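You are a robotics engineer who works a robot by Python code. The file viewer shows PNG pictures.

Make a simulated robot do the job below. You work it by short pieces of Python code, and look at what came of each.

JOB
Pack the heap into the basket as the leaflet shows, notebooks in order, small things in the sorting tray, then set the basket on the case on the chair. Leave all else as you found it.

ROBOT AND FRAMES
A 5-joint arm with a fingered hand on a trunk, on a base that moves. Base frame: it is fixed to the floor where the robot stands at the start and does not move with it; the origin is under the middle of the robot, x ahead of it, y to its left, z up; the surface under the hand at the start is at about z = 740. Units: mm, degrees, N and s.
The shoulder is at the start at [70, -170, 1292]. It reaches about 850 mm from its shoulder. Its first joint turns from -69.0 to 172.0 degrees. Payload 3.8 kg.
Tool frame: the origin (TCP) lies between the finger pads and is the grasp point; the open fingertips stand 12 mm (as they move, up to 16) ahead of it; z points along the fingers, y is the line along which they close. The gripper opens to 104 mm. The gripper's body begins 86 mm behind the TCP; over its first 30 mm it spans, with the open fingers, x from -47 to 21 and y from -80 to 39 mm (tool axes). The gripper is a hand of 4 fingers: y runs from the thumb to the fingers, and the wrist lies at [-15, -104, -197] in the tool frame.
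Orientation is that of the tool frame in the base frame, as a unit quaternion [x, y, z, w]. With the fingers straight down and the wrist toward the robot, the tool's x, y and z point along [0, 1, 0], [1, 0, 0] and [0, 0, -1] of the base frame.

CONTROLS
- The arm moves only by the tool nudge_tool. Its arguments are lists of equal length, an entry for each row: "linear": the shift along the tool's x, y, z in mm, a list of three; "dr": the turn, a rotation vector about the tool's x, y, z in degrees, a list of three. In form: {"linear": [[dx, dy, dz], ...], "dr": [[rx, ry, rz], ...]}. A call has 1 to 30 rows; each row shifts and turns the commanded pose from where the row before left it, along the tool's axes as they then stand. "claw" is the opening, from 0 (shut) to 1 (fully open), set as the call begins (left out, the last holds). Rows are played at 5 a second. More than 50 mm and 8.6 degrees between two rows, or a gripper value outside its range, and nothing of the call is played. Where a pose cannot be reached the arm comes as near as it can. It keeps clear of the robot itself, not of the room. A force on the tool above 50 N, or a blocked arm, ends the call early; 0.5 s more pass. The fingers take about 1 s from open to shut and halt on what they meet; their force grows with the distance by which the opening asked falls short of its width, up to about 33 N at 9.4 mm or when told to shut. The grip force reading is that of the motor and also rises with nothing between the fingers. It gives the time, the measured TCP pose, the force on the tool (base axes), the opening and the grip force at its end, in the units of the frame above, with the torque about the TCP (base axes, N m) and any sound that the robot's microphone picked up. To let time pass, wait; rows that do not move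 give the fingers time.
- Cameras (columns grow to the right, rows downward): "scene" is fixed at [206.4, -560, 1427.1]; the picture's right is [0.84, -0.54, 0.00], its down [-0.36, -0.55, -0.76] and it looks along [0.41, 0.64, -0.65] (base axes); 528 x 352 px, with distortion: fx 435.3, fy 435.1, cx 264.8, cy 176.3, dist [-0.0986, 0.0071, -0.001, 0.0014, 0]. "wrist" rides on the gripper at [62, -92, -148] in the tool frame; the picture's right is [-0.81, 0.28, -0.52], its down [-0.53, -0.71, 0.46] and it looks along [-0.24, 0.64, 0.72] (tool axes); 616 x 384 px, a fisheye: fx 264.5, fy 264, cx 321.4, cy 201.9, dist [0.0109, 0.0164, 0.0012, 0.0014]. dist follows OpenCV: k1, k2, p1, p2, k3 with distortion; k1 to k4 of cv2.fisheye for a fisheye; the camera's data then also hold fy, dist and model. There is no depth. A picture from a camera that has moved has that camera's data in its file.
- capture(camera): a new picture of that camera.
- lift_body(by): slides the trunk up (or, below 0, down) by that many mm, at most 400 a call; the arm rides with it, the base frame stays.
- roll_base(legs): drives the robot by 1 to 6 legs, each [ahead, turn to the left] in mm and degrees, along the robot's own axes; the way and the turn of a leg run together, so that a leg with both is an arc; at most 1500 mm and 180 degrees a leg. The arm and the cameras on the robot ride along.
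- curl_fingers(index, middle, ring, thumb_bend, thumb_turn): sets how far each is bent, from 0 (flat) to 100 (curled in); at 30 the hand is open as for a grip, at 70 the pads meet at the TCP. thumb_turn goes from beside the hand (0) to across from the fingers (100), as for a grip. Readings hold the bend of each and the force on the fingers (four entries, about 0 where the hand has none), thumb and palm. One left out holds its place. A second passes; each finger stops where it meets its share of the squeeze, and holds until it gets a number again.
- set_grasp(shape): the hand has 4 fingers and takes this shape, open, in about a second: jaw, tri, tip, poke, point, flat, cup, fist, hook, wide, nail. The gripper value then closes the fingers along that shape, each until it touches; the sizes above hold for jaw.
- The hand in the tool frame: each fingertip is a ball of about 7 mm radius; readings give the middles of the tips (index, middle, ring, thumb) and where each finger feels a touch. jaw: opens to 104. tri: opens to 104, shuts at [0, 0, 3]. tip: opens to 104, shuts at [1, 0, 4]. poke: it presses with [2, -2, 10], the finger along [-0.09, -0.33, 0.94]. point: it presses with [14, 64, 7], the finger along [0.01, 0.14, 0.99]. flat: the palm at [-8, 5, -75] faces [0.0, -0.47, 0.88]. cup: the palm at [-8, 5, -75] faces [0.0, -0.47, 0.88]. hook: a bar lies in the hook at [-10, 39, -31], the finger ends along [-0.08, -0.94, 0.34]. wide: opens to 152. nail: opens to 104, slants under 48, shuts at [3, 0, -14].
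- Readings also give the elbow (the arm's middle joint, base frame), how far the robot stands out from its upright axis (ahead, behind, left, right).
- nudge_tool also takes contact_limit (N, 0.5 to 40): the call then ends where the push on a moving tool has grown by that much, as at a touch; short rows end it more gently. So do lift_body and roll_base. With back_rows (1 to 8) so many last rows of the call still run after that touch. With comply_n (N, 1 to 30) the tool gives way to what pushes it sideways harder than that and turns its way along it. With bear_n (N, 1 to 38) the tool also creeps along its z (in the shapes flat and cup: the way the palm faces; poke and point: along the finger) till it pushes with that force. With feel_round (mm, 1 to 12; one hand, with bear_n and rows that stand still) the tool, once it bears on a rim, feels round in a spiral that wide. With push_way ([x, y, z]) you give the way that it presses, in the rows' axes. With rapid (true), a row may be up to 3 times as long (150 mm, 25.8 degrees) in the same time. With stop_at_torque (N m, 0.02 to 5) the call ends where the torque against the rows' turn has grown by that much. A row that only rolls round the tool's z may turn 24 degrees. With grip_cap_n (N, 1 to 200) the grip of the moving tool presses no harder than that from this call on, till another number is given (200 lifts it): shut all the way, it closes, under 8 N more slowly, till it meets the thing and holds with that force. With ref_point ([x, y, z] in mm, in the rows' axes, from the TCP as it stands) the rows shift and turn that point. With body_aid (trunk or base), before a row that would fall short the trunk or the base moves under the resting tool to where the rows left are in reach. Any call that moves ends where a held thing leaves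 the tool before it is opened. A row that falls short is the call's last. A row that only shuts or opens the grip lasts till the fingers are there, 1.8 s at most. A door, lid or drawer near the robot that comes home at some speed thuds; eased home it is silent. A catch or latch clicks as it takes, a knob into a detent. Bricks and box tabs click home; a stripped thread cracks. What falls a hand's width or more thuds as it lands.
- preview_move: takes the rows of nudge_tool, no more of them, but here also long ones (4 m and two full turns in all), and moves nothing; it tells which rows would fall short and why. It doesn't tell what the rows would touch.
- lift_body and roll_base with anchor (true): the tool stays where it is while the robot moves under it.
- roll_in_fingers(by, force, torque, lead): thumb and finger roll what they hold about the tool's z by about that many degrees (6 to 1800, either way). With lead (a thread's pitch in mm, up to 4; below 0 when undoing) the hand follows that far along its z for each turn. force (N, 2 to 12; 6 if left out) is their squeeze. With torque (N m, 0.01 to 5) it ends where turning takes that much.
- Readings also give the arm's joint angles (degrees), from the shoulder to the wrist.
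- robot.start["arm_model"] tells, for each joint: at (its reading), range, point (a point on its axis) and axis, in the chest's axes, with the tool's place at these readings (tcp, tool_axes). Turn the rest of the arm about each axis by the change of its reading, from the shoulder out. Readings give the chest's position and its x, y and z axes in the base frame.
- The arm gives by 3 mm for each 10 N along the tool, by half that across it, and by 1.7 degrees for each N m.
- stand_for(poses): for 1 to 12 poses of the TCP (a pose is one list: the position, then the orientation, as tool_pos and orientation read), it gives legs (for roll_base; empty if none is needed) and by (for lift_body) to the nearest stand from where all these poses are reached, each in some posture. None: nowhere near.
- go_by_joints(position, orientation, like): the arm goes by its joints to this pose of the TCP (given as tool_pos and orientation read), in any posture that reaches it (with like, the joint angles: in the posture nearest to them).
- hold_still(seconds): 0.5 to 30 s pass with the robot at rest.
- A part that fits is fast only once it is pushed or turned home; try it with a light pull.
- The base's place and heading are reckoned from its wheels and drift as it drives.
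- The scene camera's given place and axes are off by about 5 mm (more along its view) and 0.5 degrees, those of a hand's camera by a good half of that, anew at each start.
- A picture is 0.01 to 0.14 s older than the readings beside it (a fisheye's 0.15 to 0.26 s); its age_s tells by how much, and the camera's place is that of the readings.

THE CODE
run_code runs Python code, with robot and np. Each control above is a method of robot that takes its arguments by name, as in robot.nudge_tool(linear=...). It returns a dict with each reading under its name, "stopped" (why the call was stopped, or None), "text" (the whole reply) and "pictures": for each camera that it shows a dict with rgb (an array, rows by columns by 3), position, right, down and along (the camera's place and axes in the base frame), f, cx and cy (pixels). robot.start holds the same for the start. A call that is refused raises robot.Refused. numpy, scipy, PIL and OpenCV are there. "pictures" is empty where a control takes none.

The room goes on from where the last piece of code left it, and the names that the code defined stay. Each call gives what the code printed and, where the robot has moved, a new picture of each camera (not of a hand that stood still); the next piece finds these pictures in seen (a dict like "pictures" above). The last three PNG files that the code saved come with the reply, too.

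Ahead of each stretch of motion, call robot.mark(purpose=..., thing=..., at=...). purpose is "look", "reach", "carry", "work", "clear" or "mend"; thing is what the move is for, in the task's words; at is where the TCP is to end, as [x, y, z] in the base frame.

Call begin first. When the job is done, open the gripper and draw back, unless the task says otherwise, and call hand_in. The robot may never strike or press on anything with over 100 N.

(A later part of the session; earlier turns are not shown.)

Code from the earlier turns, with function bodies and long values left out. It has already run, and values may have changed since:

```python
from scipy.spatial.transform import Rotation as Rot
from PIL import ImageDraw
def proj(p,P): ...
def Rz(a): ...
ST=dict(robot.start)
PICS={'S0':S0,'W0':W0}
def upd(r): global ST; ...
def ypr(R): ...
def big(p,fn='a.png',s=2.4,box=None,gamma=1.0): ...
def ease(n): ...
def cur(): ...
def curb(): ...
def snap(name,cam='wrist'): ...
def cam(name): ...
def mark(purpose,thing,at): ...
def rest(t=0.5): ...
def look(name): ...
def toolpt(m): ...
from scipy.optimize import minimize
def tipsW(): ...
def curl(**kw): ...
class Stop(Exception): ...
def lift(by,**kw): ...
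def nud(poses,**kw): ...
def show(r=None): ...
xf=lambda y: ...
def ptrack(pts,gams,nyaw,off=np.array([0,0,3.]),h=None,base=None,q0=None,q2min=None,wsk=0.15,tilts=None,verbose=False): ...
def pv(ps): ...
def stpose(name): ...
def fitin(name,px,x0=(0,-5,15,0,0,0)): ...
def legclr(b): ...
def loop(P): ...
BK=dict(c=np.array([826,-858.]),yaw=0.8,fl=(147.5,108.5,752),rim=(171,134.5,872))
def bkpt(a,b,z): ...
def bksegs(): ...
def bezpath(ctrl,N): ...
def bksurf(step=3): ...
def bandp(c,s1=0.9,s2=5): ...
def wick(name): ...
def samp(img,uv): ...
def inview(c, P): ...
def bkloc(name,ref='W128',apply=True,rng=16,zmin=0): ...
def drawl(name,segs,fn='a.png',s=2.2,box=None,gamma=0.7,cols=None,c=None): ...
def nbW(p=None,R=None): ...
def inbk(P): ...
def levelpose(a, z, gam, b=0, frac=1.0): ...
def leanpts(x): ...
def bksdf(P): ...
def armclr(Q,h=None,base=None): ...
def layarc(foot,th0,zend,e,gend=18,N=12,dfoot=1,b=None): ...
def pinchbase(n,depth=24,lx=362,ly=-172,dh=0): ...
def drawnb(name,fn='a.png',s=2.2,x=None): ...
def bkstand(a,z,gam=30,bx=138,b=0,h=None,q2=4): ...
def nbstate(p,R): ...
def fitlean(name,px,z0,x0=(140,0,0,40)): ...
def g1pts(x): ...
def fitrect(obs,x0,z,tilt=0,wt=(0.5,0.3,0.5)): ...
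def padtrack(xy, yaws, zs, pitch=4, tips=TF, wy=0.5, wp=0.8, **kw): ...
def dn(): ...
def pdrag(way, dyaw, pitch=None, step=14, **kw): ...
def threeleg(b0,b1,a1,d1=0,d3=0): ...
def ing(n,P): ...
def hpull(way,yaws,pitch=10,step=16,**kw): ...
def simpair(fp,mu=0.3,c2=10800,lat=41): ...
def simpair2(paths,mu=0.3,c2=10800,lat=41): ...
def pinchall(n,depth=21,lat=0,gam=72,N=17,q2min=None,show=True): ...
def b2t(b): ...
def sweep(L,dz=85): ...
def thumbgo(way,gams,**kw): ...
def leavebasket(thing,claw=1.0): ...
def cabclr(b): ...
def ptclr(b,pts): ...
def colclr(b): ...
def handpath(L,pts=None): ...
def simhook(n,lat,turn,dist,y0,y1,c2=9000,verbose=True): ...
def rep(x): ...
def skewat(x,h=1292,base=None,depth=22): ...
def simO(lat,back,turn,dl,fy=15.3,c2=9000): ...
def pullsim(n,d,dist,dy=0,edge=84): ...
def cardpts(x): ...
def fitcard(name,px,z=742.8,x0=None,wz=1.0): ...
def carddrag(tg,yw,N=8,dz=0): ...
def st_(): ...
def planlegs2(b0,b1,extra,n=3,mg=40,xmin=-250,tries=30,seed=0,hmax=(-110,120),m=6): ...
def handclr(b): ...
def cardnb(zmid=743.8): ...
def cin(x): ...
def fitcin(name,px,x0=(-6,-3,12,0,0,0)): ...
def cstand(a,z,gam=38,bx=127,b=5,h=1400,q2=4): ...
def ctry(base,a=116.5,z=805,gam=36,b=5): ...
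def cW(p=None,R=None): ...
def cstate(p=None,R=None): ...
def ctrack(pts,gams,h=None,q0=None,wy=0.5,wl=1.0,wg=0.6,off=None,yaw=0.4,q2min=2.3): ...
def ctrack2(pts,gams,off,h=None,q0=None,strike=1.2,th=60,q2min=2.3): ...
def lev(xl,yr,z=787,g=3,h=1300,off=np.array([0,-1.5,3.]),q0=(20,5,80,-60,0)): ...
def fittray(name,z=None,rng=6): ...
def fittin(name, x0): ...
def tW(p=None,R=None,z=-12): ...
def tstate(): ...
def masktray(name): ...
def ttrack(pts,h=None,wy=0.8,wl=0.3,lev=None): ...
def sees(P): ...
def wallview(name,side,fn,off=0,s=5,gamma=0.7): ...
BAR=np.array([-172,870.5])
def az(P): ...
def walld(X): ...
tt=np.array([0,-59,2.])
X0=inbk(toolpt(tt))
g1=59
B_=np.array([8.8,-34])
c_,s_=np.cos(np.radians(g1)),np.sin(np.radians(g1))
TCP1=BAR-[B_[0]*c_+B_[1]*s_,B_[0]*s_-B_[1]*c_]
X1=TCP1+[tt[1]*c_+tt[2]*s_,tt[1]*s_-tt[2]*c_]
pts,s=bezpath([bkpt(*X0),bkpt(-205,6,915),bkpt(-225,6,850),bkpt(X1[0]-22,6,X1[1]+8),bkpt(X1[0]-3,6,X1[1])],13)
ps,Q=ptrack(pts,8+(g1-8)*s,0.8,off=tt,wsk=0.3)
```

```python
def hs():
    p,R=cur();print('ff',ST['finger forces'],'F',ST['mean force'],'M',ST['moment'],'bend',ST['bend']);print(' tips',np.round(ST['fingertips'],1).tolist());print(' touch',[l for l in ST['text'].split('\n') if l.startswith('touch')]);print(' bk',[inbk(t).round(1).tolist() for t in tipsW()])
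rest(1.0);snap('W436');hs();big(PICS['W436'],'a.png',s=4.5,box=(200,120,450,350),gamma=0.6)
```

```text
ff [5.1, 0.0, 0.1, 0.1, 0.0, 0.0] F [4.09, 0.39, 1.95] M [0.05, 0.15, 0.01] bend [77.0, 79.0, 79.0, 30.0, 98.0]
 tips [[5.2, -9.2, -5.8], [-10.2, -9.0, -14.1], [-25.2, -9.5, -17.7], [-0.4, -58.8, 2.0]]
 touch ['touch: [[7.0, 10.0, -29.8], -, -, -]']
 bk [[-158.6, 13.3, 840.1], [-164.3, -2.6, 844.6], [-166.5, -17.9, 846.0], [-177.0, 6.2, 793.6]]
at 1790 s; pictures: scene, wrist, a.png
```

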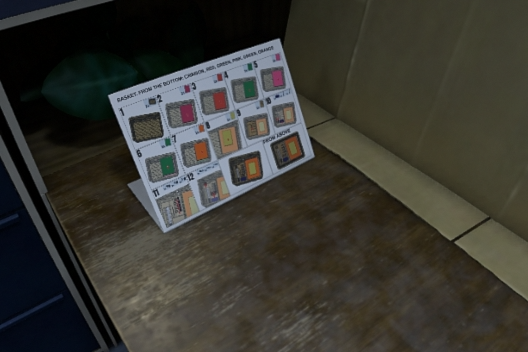

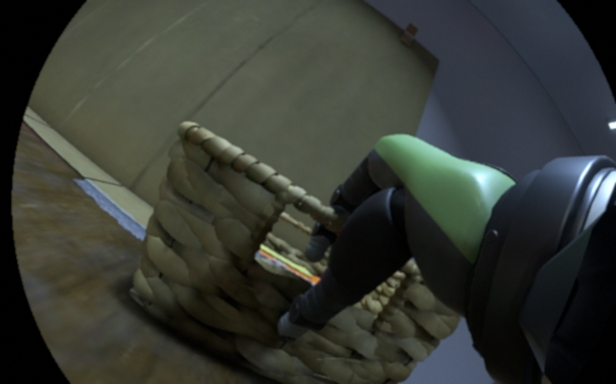

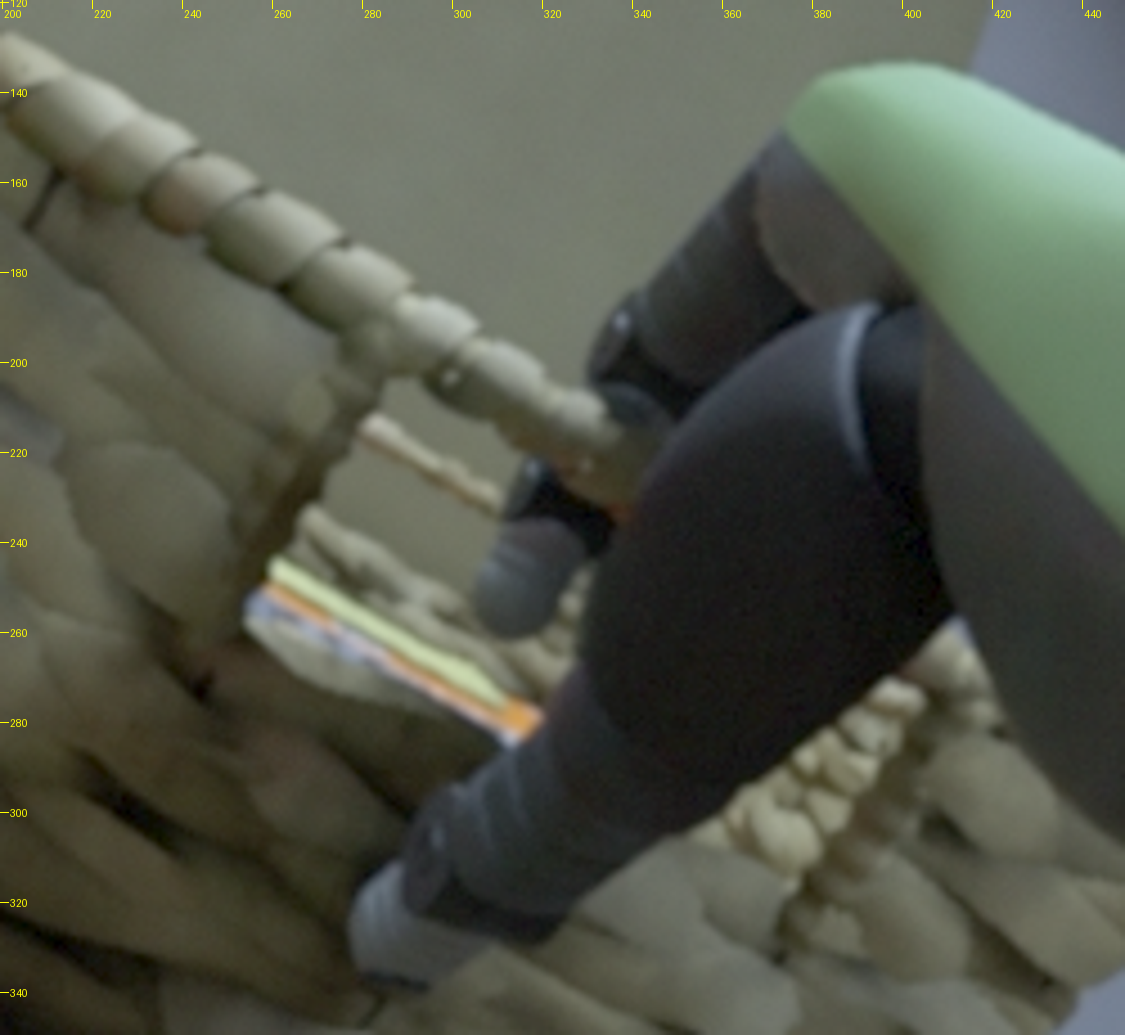

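```python
curl(index=86,middle=86,ring=86);rest(1.0);snap('W437');hs();big(PICS['W437'],'a.png',s=4.5,box=(200,120,450,350),gamma=0.6)
```

```text
t 1790.9 p [ 675.5 -852.   844.4] ypr [ 5.5 58.8 -0.1] q [-4.4  4.6 75.5 24.6  4.6] h 1316.6 base [ 107.4 -712.2    4.6] F [5.0, 0.1, 0.0] w 36.4 gf 6.0 ff [0.0, 3.0, 6.1, 0.1, 2.2, 0.0] 
    ['mean force: [4.77, 0.45, 1.42]', 'touch: [-, [-10.0, -1.1, -28.0], [-26.0, -2.0, -29.1], [-0.6, -56.9, 6.5]]']
   tips [[5.1, -11.1, -9.6], [-9.6, -13.9, -28.6], [-23.8, -16.5, -28.5], [-0.2, -60.8, 1.5]] bend [78.0, 85.0, 84.0, 30.0, 98.0]
ff [0.0, 3.5, 4.3, 0.1, 1.7, 0.1] F [4.12, 0.71, 0.29] M [0.0, 0.12, 0.12] bend [78.0, 86.0, 84.0, 30.0, 98.0]
 tips [[5.1, -11.1, -9.6], [-10.1, -13.0, -31.3], [-23.8, -14.6, -30.6], [-0.2, -60.8, 1.5]]
 touch ['touch: [-, [-9.7, 0.2, -29.3], [-26.8, -2.1, -31.2], [-1.1, -55.6, 5.1]]']
 bk [[-164.4, 11.3, 838.0], [-182.6, -5.5, 847.8], [-181.7, -19.1, 846.0], [-180.4, 4.6, 789.9]]
at 1792 s; pictures: scene, wrist, a.png
```

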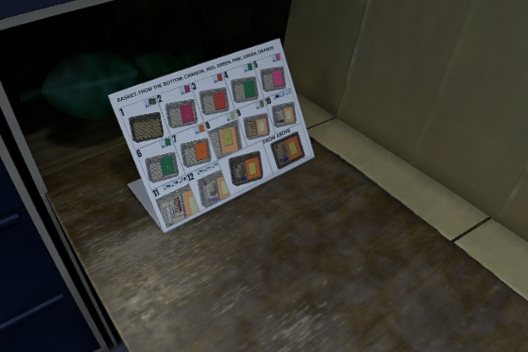

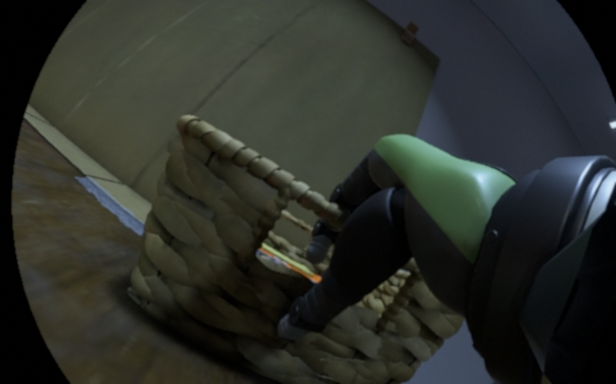

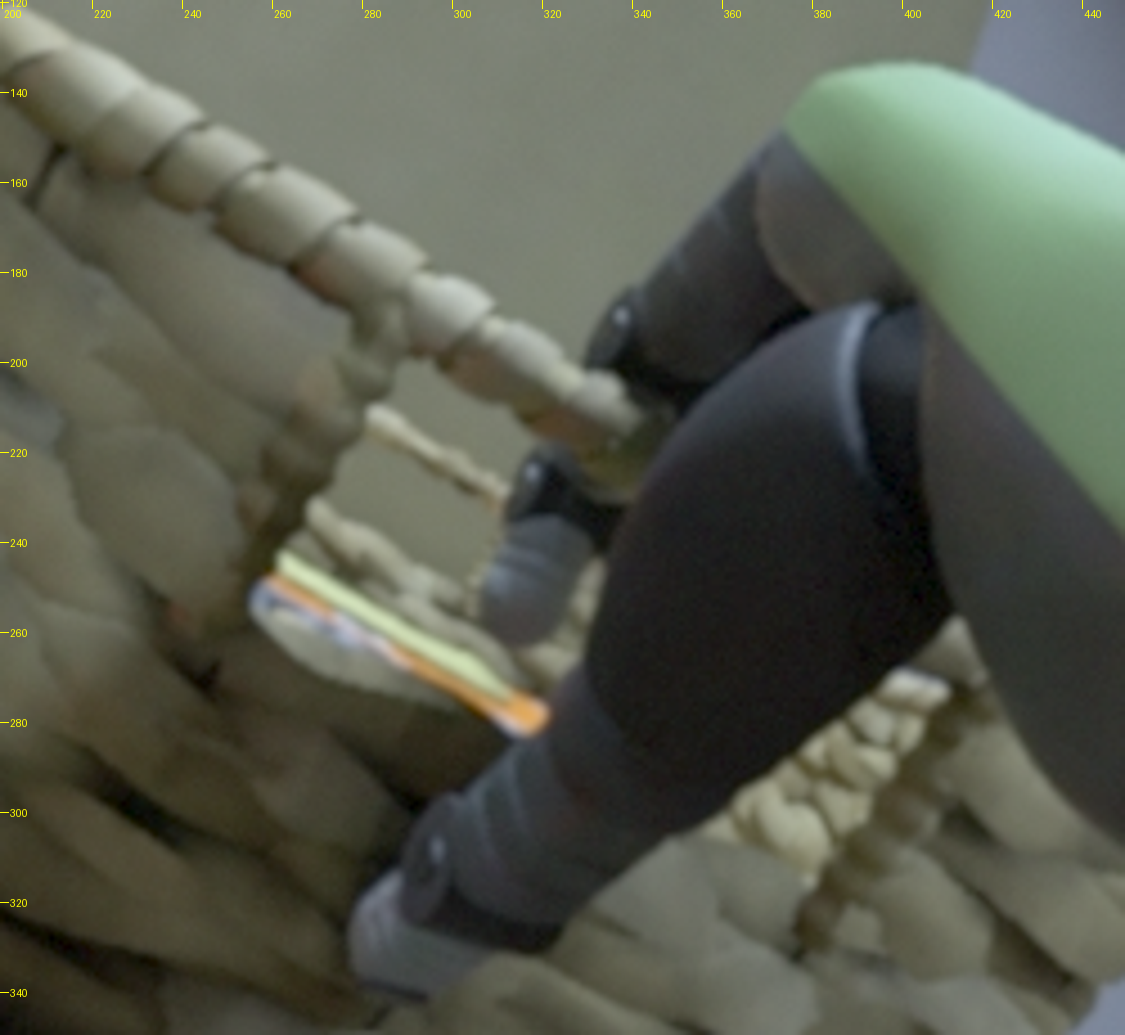

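```python
curl(index=87,middle=87,ring=86);rest(0.8);snap('W438');hs();big(PICS['W438'],'a.png',s=4.5,box=(200,120,450,350),gamma=0.6)
```

```text
t 1792.8 p [ 675.7 -852.9  842.8] ypr [ 5.1 58.4  0.2] q [-4.5  4.7 75.7 24.2  4.8] h 1316.3 base [ 108.  -710.5    4.6] F [4.3, 2.3, -0.2] w 37.5 gf 7.0 ff [0.0, 1.7, 8.4, 0.0, 3.9, 0.0] 
    ['mean force: [3.97, 0.87, -0.05]', 'touch: [-, [-9.8, -2.1, -31.0], [-26.6, -3.9, -31.9], [-0.5, -58.0, 5.0]]']
   tips [[5.3, -14.0, -15.4], [-8.8, -14.6, -33.8], [-24.0, -17.5, -36.1], [0.1, -63.6, 0.8]] bend [81.0, 88.0, 87.0, 29.0, 98.0]
ff [0.0, 1.7, 8.8, 0.1, 4.0, 0.0] F [4.26, 1.34, -0.23] M [0.05, 0.31, 0.18] bend [81.0, 88.0, 87.0, 29.0, 99.0]
 tips [[5.3, -14.0, -15.4], [-9.6, -14.3, -35.0], [-24.0, -17.5, -36.1], [0.1, -63.6, 0.8]]
 touch ['touch: [-, [-10.8, -0.9, -30.8], [-26.4, -2.5, -31.5], [0.0, -59.0, 4.9]]']
 bk [[-171.2, 10.8, 839.0], [-186.8, -5.4, 849.0], [-188.2, -20.0, 846.8], [-183.0, 4.6, 788.2]]
at 1794 s; pictures: scene, wrist, a.png
```

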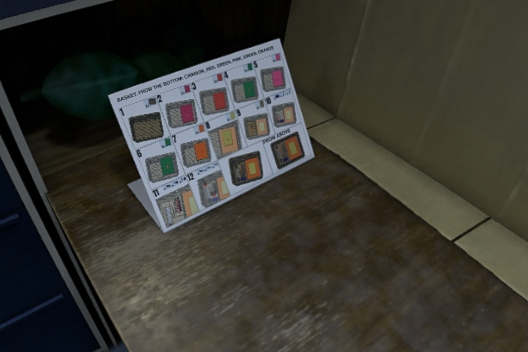

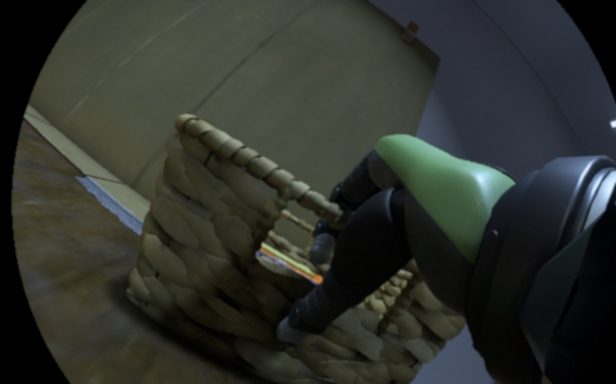

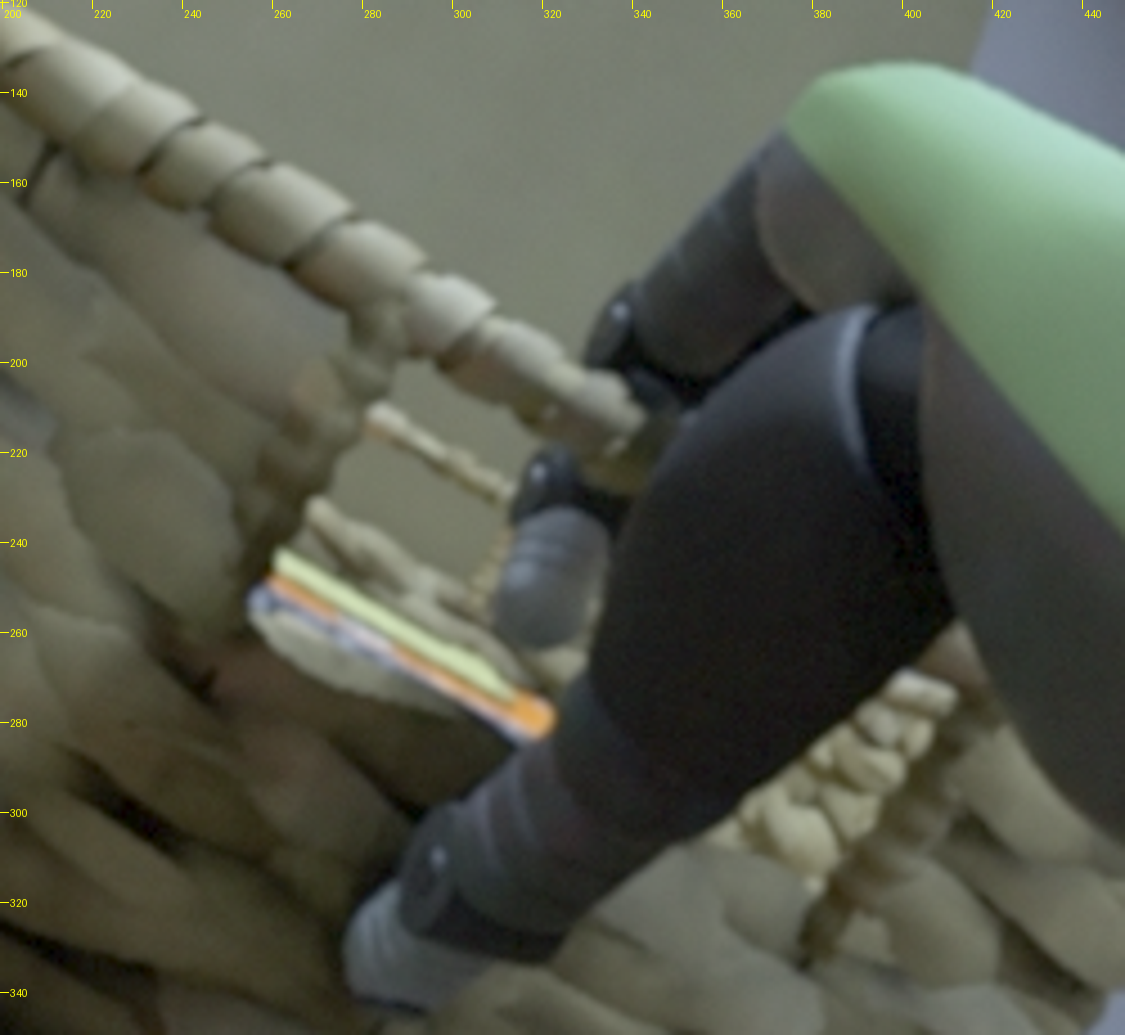

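```python
r=upd(robot.nudge_tool(linear=[[0,0,0]],dr=[[0,0,0]],grip_cap_n=200));show(r)
curl(index=96,middle=94,ring=94,thumb_bend=58,thumb_turn=100);rest(1.0);snap('W439');hs();print(ypr(cur()[1]))
big(PICS['W439'],'a.png',s=2.2,gamma=0.6)
```

```text
t 1794.9 p [ 676.  -849.2  842.6] ypr [ 5.1 58.4  0.2] q [-4.4  4.3 75.6 24.3  4.4] h 1316.2 base [ 107.9 -710.9    4.6] F [2.1, -2.4, 0.0] w 43.0 gf 8.0 ff [8.0, 0.2, 1.9, 0.1, 5.5, 0.0] 
    ['mean force: [1.58, -0.44, -0.02]', 'touch: [[7.4, -1.5, -31.2], -, [-25.9, -3.2, -33.4], [-0.7, -59.7, 3.2]]']
t 1796.2 p [ 675.3 -853.   840.8] ypr [ 5.2 56.8  0.1] q [-4.9  4.7 77.1 21.7  4.8] h 1316.2 base [ 108.5 -710.8    4.6] F [0.0, 1.9, -2.1] w 47.8 gf 29.4 ff [9.9, 14.8, 13.6, 0.1, 20.6, 0.1] 
    ['mean force: [2.15, 0.55, -0.8]', 'touch: [[5.9, -1.6, -37.8], [-10.6, -7.9, -45.1], [-24.5, -3.2, -39.0], [0.1, -61.3, 0.8]]']
   tips [[4.1, -17.0, -41.8], [-8.8, -13.7, -45.9], [-21.8, -17.6, -46.3], [0.5, -64.8, -1.9]] bend [92.0, 93.0, 92.0, 13.0, 100.0]
ff [9.6, 16.0, 13.5, 0.1, 18.0, 0.0] F [0.79, 0.8, -1.29] M [-0.37, 1.13, 0.22] bend [92.0, 93.0, 92.0, 7.0, 100.0]
 tips [[4.9, -16.4, -41.9], [-10.0, -12.4, -44.7], [-22.4, -17.4, -46.6], [2.0, -64.4, -2.0]]
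 touch ['touch: [[7.0, -0.8, -35.8], [-9.8, -5.6, -44.1], [-25.0, -2.4, -37.8], [2.1, -62.5, 2.1]]']
 bk [[-196.0, 7.6, 851.8], [-195.0, -7.2, 856.8], [-198.3, -19.9, 853.7], [-188.4, 4.8, 789.8]]
[ 6.  57.  -0.8]
at 1797 s; pictures: scene, wrist, a.png
```

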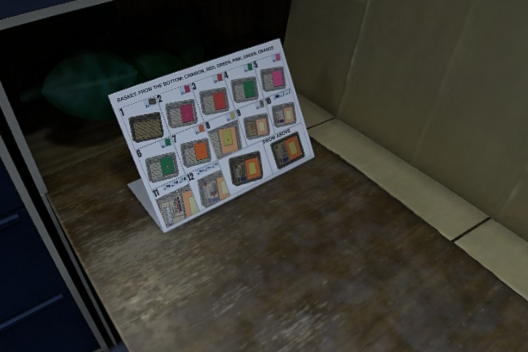

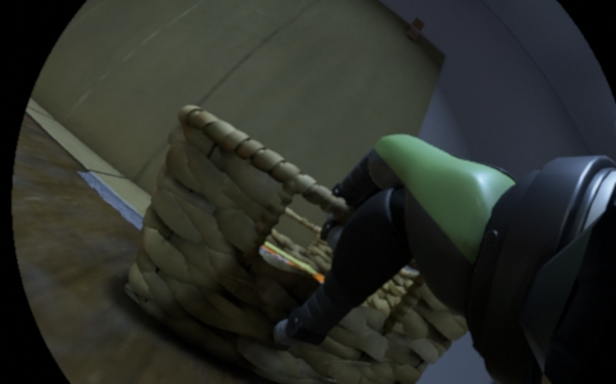

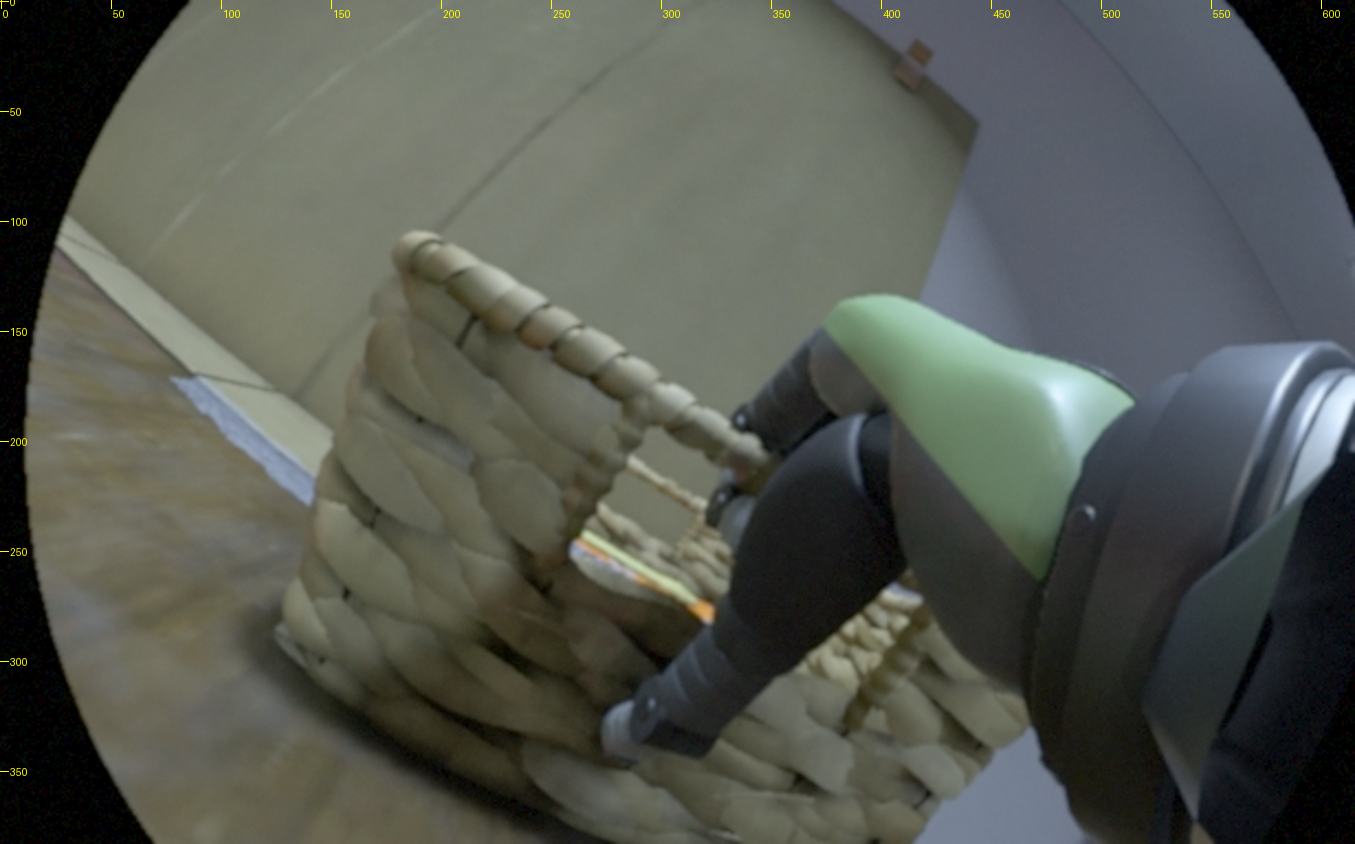

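```python
curl(thumb_bend=80);rest(1.0);snap('W440');hs();print(ypr(cur()[1]))
big(PICS['W440'],'a.png',s=4.5,box=(200,130,450,370),gamma=0.6)
```

```text
t 1798.9 p [ 675.3 -850.4  844.8] ypr [ 3.9 58.3  1.7] q [-4.5  4.4 76.  23.7  5.3] h 1316.2 base [ 108.2 -711.     4.6] F [-0.2, 0.5, -1.7] w 54.8 gf 16.6 ff [6.3, 9.4, 8.0, 0.1, 10.0, 0.0] 
    ['mean force: [0.6, 0.08, -0.89]', 'touch: [[7.3, -0.2, -40.0], [-10.9, -6.9, -48.9], [-25.1, -2.1, -41.2], [-4.0, -68.5, 0.0]]']
   tips [[5.2, -17.0, -46.7], [-9.6, -9.7, -47.8], [-21.0, -19.0, -53.7], [-3.3, -71.2, -3.7]] bend [94.0, 94.0, 95.0, 21.0, 100.0]
ff [6.4, 9.4, 8.1, 0.1, 9.9, 0.1] F [0.79, 0.47, -1.42] M [0.52, 0.47, 0.08] bend [94.0, 94.0, 95.0, 21.0, 100.0]
 tips [[5.2, -17.0, -46.7], [-9.6, -9.7, -47.8], [-21.0, -19.0, -53.7], [-2.8, -71.0, -2.4]]
 touch ['touch: [[6.9, 0.2, -38.4], [-10.6, -6.8, -48.7], [-25.2, -2.1, -41.5], [-3.6, -67.7, 1.2]]']
 bk [[-199.6, 10.7, 855.1], [-195.5, -4.0, 861.7], [-204.4, -16.0, 856.7], [-189.9, 4.5, 785.7]]
[ 4.  58.1  1.6]
at 1800 s; pictures: scene, wrist, a.png
```

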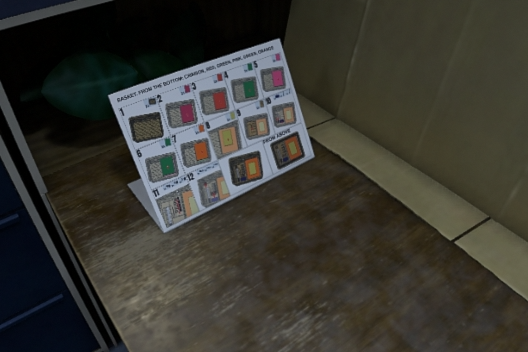

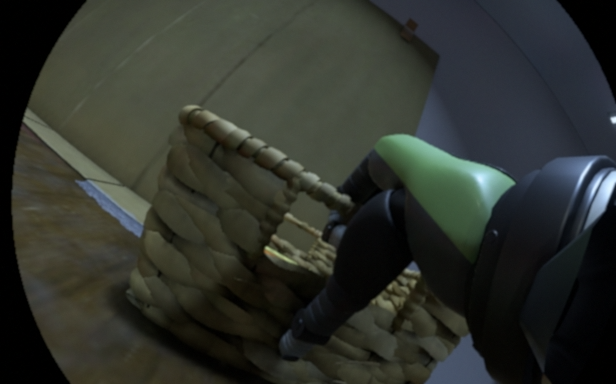

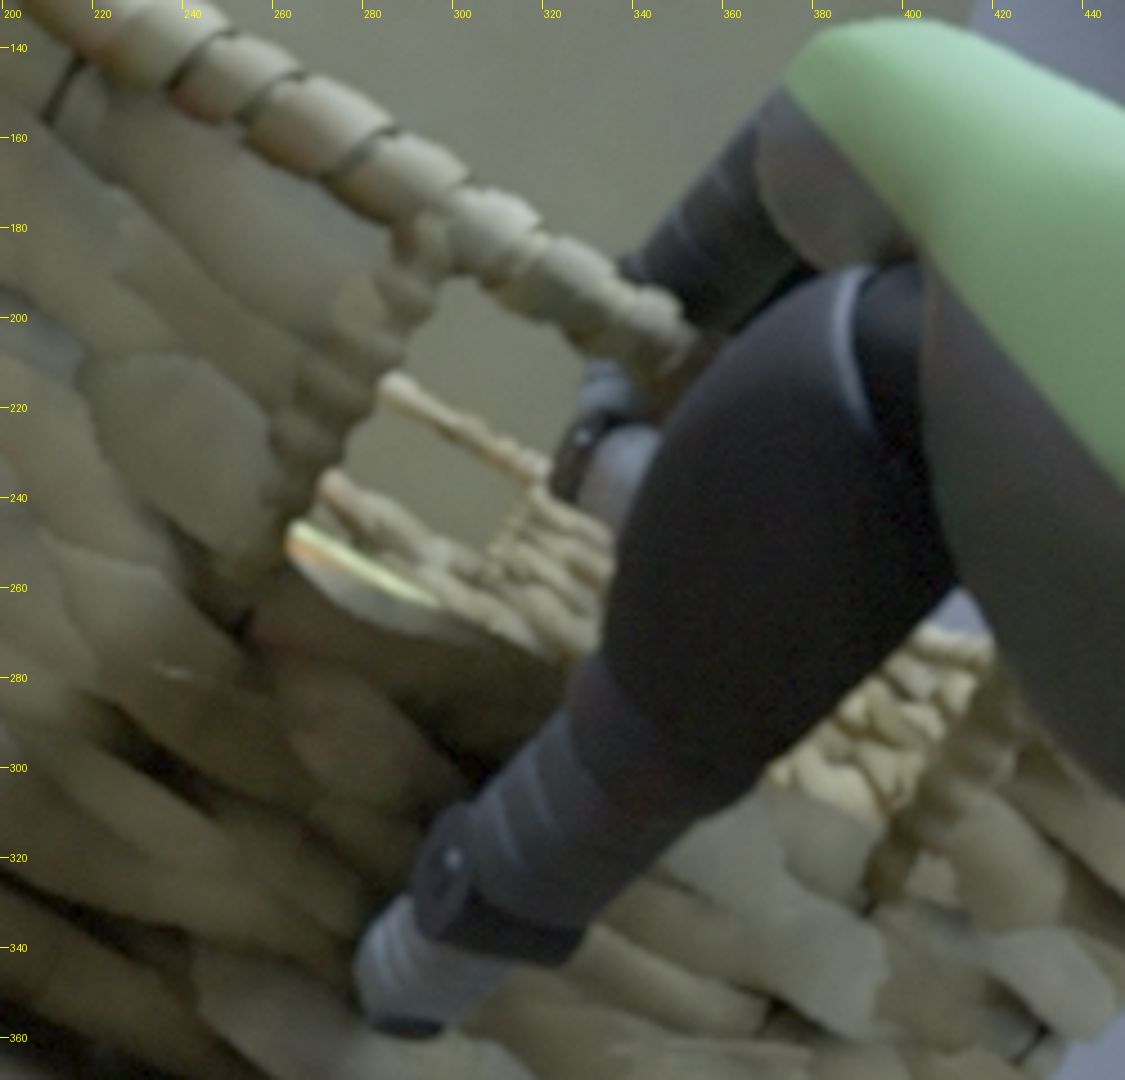

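```python
bp=np.array([-9,2,-46.]);B0=inbk(toolpt(bp));print(B0)
def bargo(da,dz,g1,n=5,db=0,tilt=0,go=True,**kw):
    B0=toolpt(bp);R0=cur()[1];yw=curb()[2];fw=Rz(yw)@[1.,0,0];lf=Rz(yw)@[0,1.,0];g0=np.degrees(np.arctan2(R0[:,2]@fw,-R0[2,2]));t0=np.degrees(np.arcsin(R0[2,0]));t=np.array(ease(n))
    ps,Q=ptrack([B0+(da*fw+db*lf+[0,0,dz])*s for s in t],g0+(g1-g0)*t,yw,off=bp,wsk=0.05,tilts=t0+(tilt-t0)*t);p,R=ps[-1]
    print('q',Q[-1].round(1),'wrist z',round((p+R@[-15,-104,-197])[2]),'cam z',round((p+R@[62,-92,-148])[2]))
    if go:
        if not pv(ps): raise Stop('short')
        nud(ps,**kw)
    return ps
mark('carry','basket',cur()[0]+[-30,0,20])
bargo(-30,6,68);rest(0.8);snap('W441');hs();print(ypr(cur()[1]),inbk(toolpt(bp)).round(1))
big(PICS['W441'],'a.png',s=2.2,gamma=0.6)
```

```text
[-187.8   -2.9  870.6]
q [-6.5  4.6 72.3 39.4  4.8] wrist z 835 cam z 828
5 rows: every row is in reach
t 1801.4 p [ 648.2 -851.4  854.3] ypr [ 7.  65.9 -1.1] q [-7.5  4.5 74.6 36.1  4. ] h 1316.5 base [ 109.  -712.1    4.6] F [-0.3, 0.0, -14.3] w 55.8 gf 38.8 ff [22.7, 6.9, 16.5, 0.0, 31.6, 0.1] 
    ['touch: [[7.2, -2.2, -36.8], [-11.2, -4.9, -41.6], [-23.7, -3.4, -41.3], [-5.7, -75.5, -4.7]]']
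ff [22.7, 8.3, 15.9, 0.0, 31.0, 0.1] F [0.01, 0.07, -13.71] M [0.35, 2.25, -0.01] bend [92.0, 94.0, 94.0, 0.0, 100.0]
 tips [[4.4, -16.9, -42.9], [-9.3, -11.1, -46.7], [-21.3, -18.6, -50.6], [-6.4, -77.9, -8.7]]
 touch ['touch: [[7.3, -1.3, -37.1], [-9.3, -3.0, -40.3], [-24.9, -2.1, -41.6], [-6.5, -74.8, -5.1]]']
 bk [[-222.7, 9.6, 856.7], [-222.5, -4.1, 863.6], [-228.1, -16.7, 858.4], [-215.4, -1.1, 787.1]]
[ 6.8 65.9 -1. ] [-216.6   -3.2  875.3]
at 1802 s; pictures: scene, wrist, a.png
```

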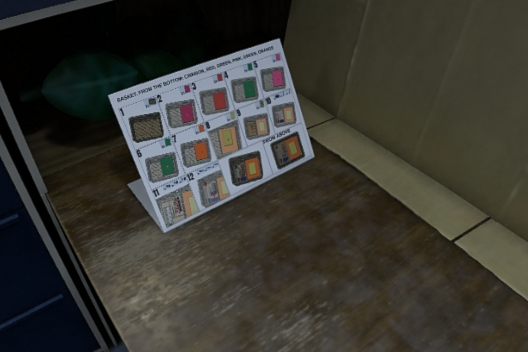

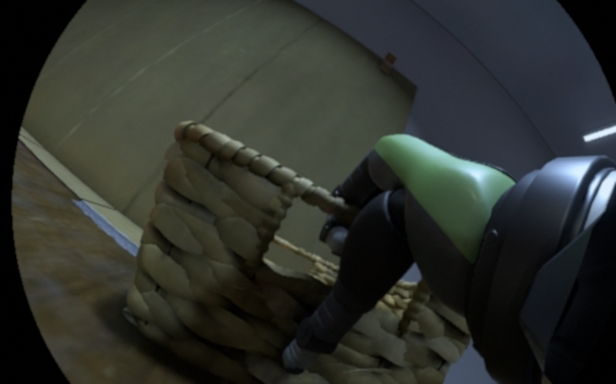

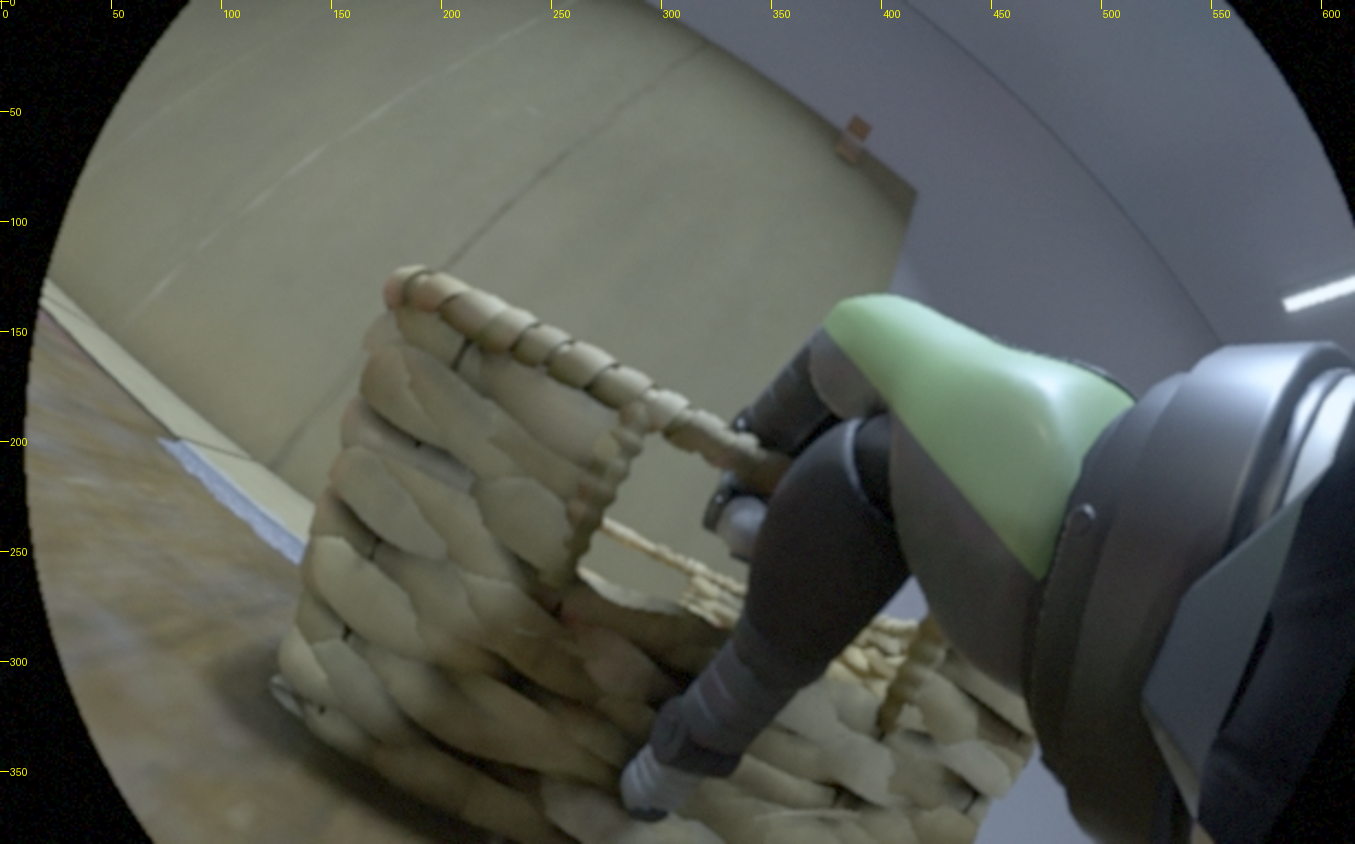

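```python
lift(25)
for n in ('W442','W443'):
    rest(1.5);snap(n);hs();print(ypr(cur()[1]))
big(PICS['W442'],'a.png',s=2.2,gamma=0.6);big(PICS['W443'],'b.png',s=2.2,gamma=0.6)
```

```text
t 1803.4 p [ 647.8 -850.4  880.9] ypr [ 7.9 67.8 -2. ] q [-7.3  4.5 74.  38.2  3.7] h 1337.0 base [ 108.3 -712.     4.6] F [-0.1, -0.5, -12.7] w 55.7 gf 38.3 ff [22.8, 7.6, 14.9, 0.1, 31.4, 0.0] 
    ['touch: [[6.8, -0.8, -36.2], [-9.8, -3.4, -41.1], [-25.6, -2.3, -41.3], [-6.3, -75.6, -4.7]]']
ff [21.0, 7.6, 16.7, 0.0, 32.0, 0.1] F [-0.01, -0.16, -13.74] M [0.36, 2.27, -0.01] bend [92.0, 94.0, 94.0, 0.0, 100.0]
 tips [[4.4, -16.9, -42.9], [-9.3, -11.1, -46.7], [-21.3, -18.6, -50.6], [-6.4, -77.9, -8.7]]
 touch ['touch: [[7.5, -0.5, -36.6], [-11.0, -2.5, -40.9], [-25.4, -2.2, -41.3], [-6.4, -75.2, -4.6]]']
 bk [[-223.2, 10.3, 880.6], [-223.4, -3.3, 887.7], [-228.7, -15.9, 882.3], [-212.9, -0.8, 811.5]]
[ 8.5 68.3 -2.8]
ff [20.0, 7.4, 17.8, 0.0, 32.1, 0.0] F [-0.33, -0.08, -13.47] M [0.32, 2.31, 0.05] bend [92.0, 94.0, 94.0, 0.0, 100.0]
 tips [[4.4, -16.9, -42.9], [-9.3, -11.1, -46.7], [-21.3, -18.6, -50.6], [-6.4, -77.9, -8.7]]
 touch ['touch: [[7.1, -0.7, -36.1], [-10.5, -2.7, -39.8], [-25.2, -1.8, -40.9], [-5.8, -75.6, -4.6]]']
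 bk [[-221.9, 10.2, 879.1], [-222.1, -3.5, 886.1], [-227.3, -16.1, 880.8], [-211.6, -1.0, 810.0]]
[ 8.7 68.3 -2.9]
at 1806 s; pictures: scene, wrist, a.png, b.png
```

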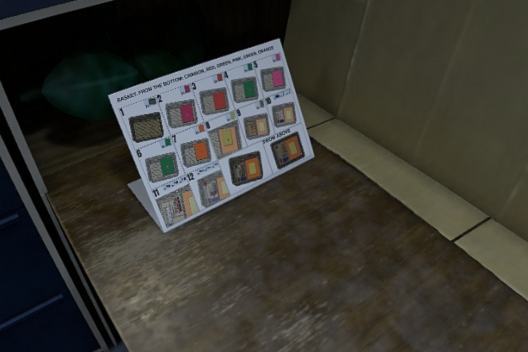

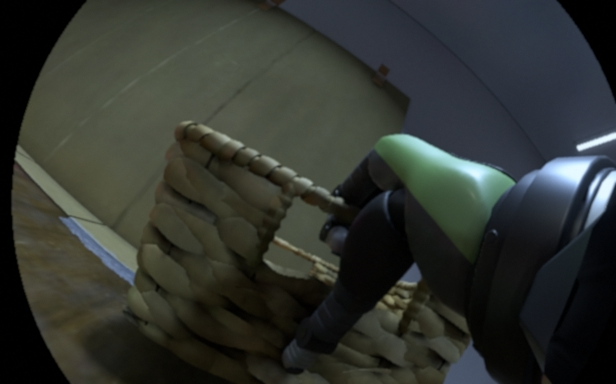

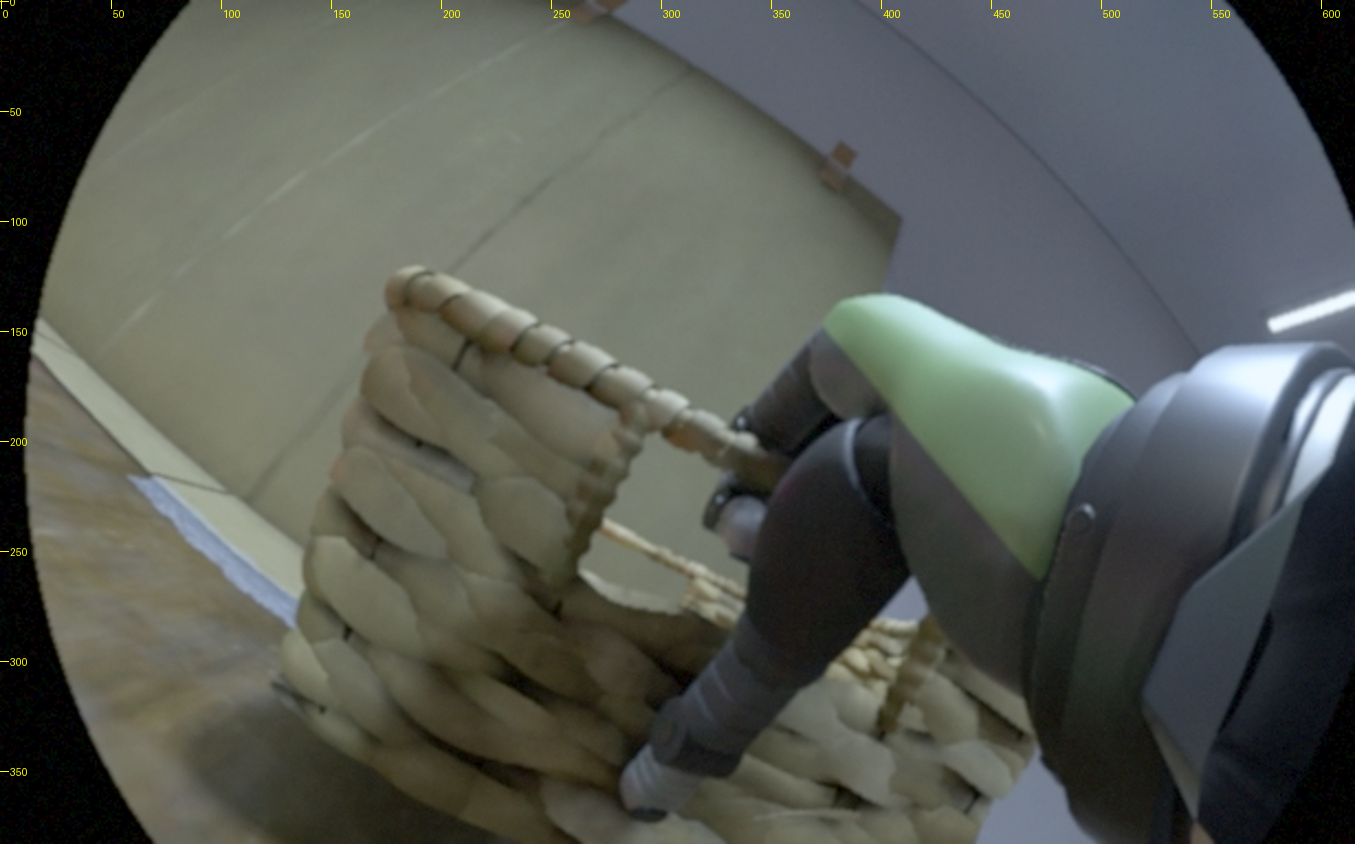

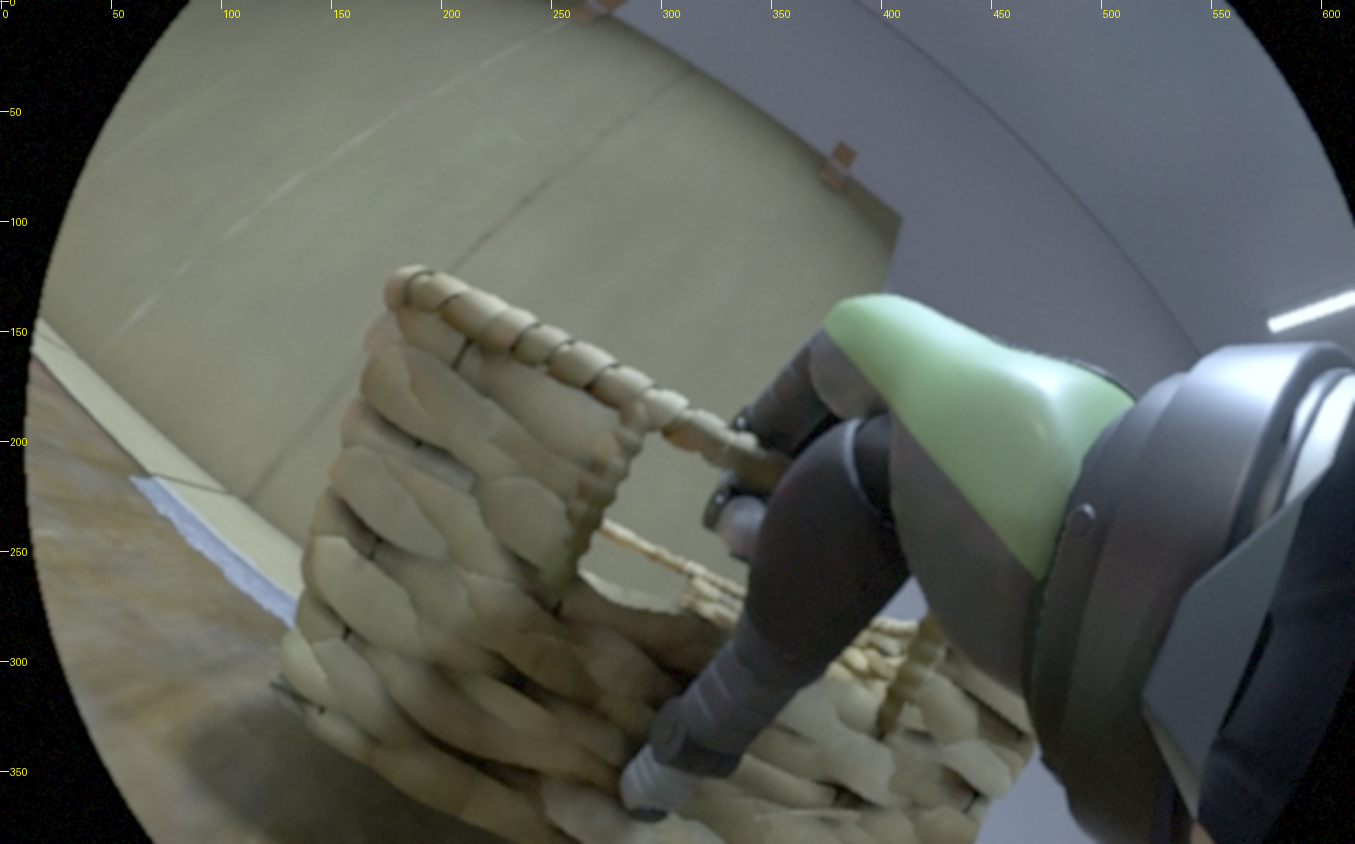

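```python
def fitbk(name,x0,ref='W434'):
    cr=cam(ref);c=cam(name);p,R=stpose(name);Ir=bandp(cr);I=bandp(c)
    B,Z=np.meshgrid(np.arange(-112,113,1.5),np.arange(750,876,1.5));B=B.ravel();Z=Z.ravel();ok=~((np.abs(B+2)<50)&(Z>823)&(Z<866));B=B[ok];Z=Z[ok]
    X=np.c_[-(147.5+(Z-752)/120*15.5+11),B,Z-742];W=X@Rz(BK['yaw']).T+np.r_[BK['c'],742];u=proj(cr,W)
    ok=(samp(PICS[ref]['mask'],u)<0.01)&(u[:,1]<380);X=X[ok];vr=samp(Ir,u[ok]);t0,R0=x0;G_=np.array([-165,0,70.]);M=PICS[name]['mask']
    def pose(x): Rn=R0@Rot.from_rotvec(x[3:],degrees=True).as_matrix();return t0+R0@(G_+x[:3])-Rn@G_,Rn
    def ncc(x,I=I,vr=vr):
        t,Rn=pose(x);u=proj(c,p+(t+X@Rn.T)@R.T);w=(1-samp(M,u))*(u[:,1]<381);v=samp(I,u);return float((w*v*vr).sum()/np.sqrt((w*v*v).sum()*(w*vr*vr).sum()+1e-9))
    rg=np.random.default_rng(0);S=[np.zeros(6)]+list(rg.normal(size=(400,6))*[3,3,3,2,2,2]);S.sort(key=lambda x:-ncc(x))
    r=min((minimize(lambda x:-ncc(x),s0,method='Powell',options=dict(xtol=0.02,ftol=1e-5)) for s0 in S[:6]),key=lambda r:r.fun);print('basket in hand',r.x.round(1),round(-r.fun,2),len(X));return pose(r.x)
p,R=stpose('W443');Rb=Rz(4.)@Rot.from_euler('y',-1,degrees=True).as_matrix();tb_=toolpt(bp)-Rb@[-172,-3,128.5]
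BI=fitbk('W443',(R.T@(tb_-p),R.T@Rb))
BX=np.array([[a*157,b*118,0] for a,b in ((-1,1),(-1,-1),(1,-1),(1,1))]+[[a*178,b*141,134] for a,b in ((-1,1),(-1,-1),(1,-1),(1,1))],float)
def bW(p=None,R=None,X=None):
    if p is None: p,R=cur()
    return p+(BI[0]+(BX if X is None else X)@BI[1].T)@R.T
def bstate(p=None,R=None):
    if p is None: p,R=cur()
    M=R@BI[1];return 'centre %s yaw %.1f far end up %.1f left up %.1f'%(bW(p,R,np.zeros((1,3)))[0].round(),np.degrees(np.arctan2(M[1,0],M[0,0])),np.degrees(np.arcsin(M[2,0])),np.degrees(np.arcsin(M[2,1])))
print(bstate(),bW().round())
im=big(PICS['W443'],'a.png',s=2.2,gamma=0.6);d=ImageDraw.Draw(im);c=cam('W443')
for X in ([[-171,b,128.5] for b in range(-125,126,10)],[[171,b,128.5] for b in range(-125,126,10)],[[-157,b,0] for b in range(-110,111,10)]):
    for u,v in proj(c,bW(X=np.array(X,float))): d.ellipse([(u+.5)*2.2-2,(v+.5)*2.2-2,(u+.5)*2.2+2,(v+.5)*2.2+2],outline='cyan')
im.save('a.png')
```

```text
basket in hand [-1.7 -7.1  2.9 -3.4 -1.2 -6.2] 0.89 8403
centre [ 784. -877.  780.] yaw -2.1 far end up 2.4 left up -3.2 [[  631.  -754.   766.]
 [  622.  -989.   780.]
 [  936. -1001.   793.]
 [  945.  -766.   780.]
 [  606.  -722.   898.]
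 [  595. -1004.   914.]
 [  950. -1017.   929.]
 [  962.  -736.   913.]]
at 1806 s; pictures: a.png
```

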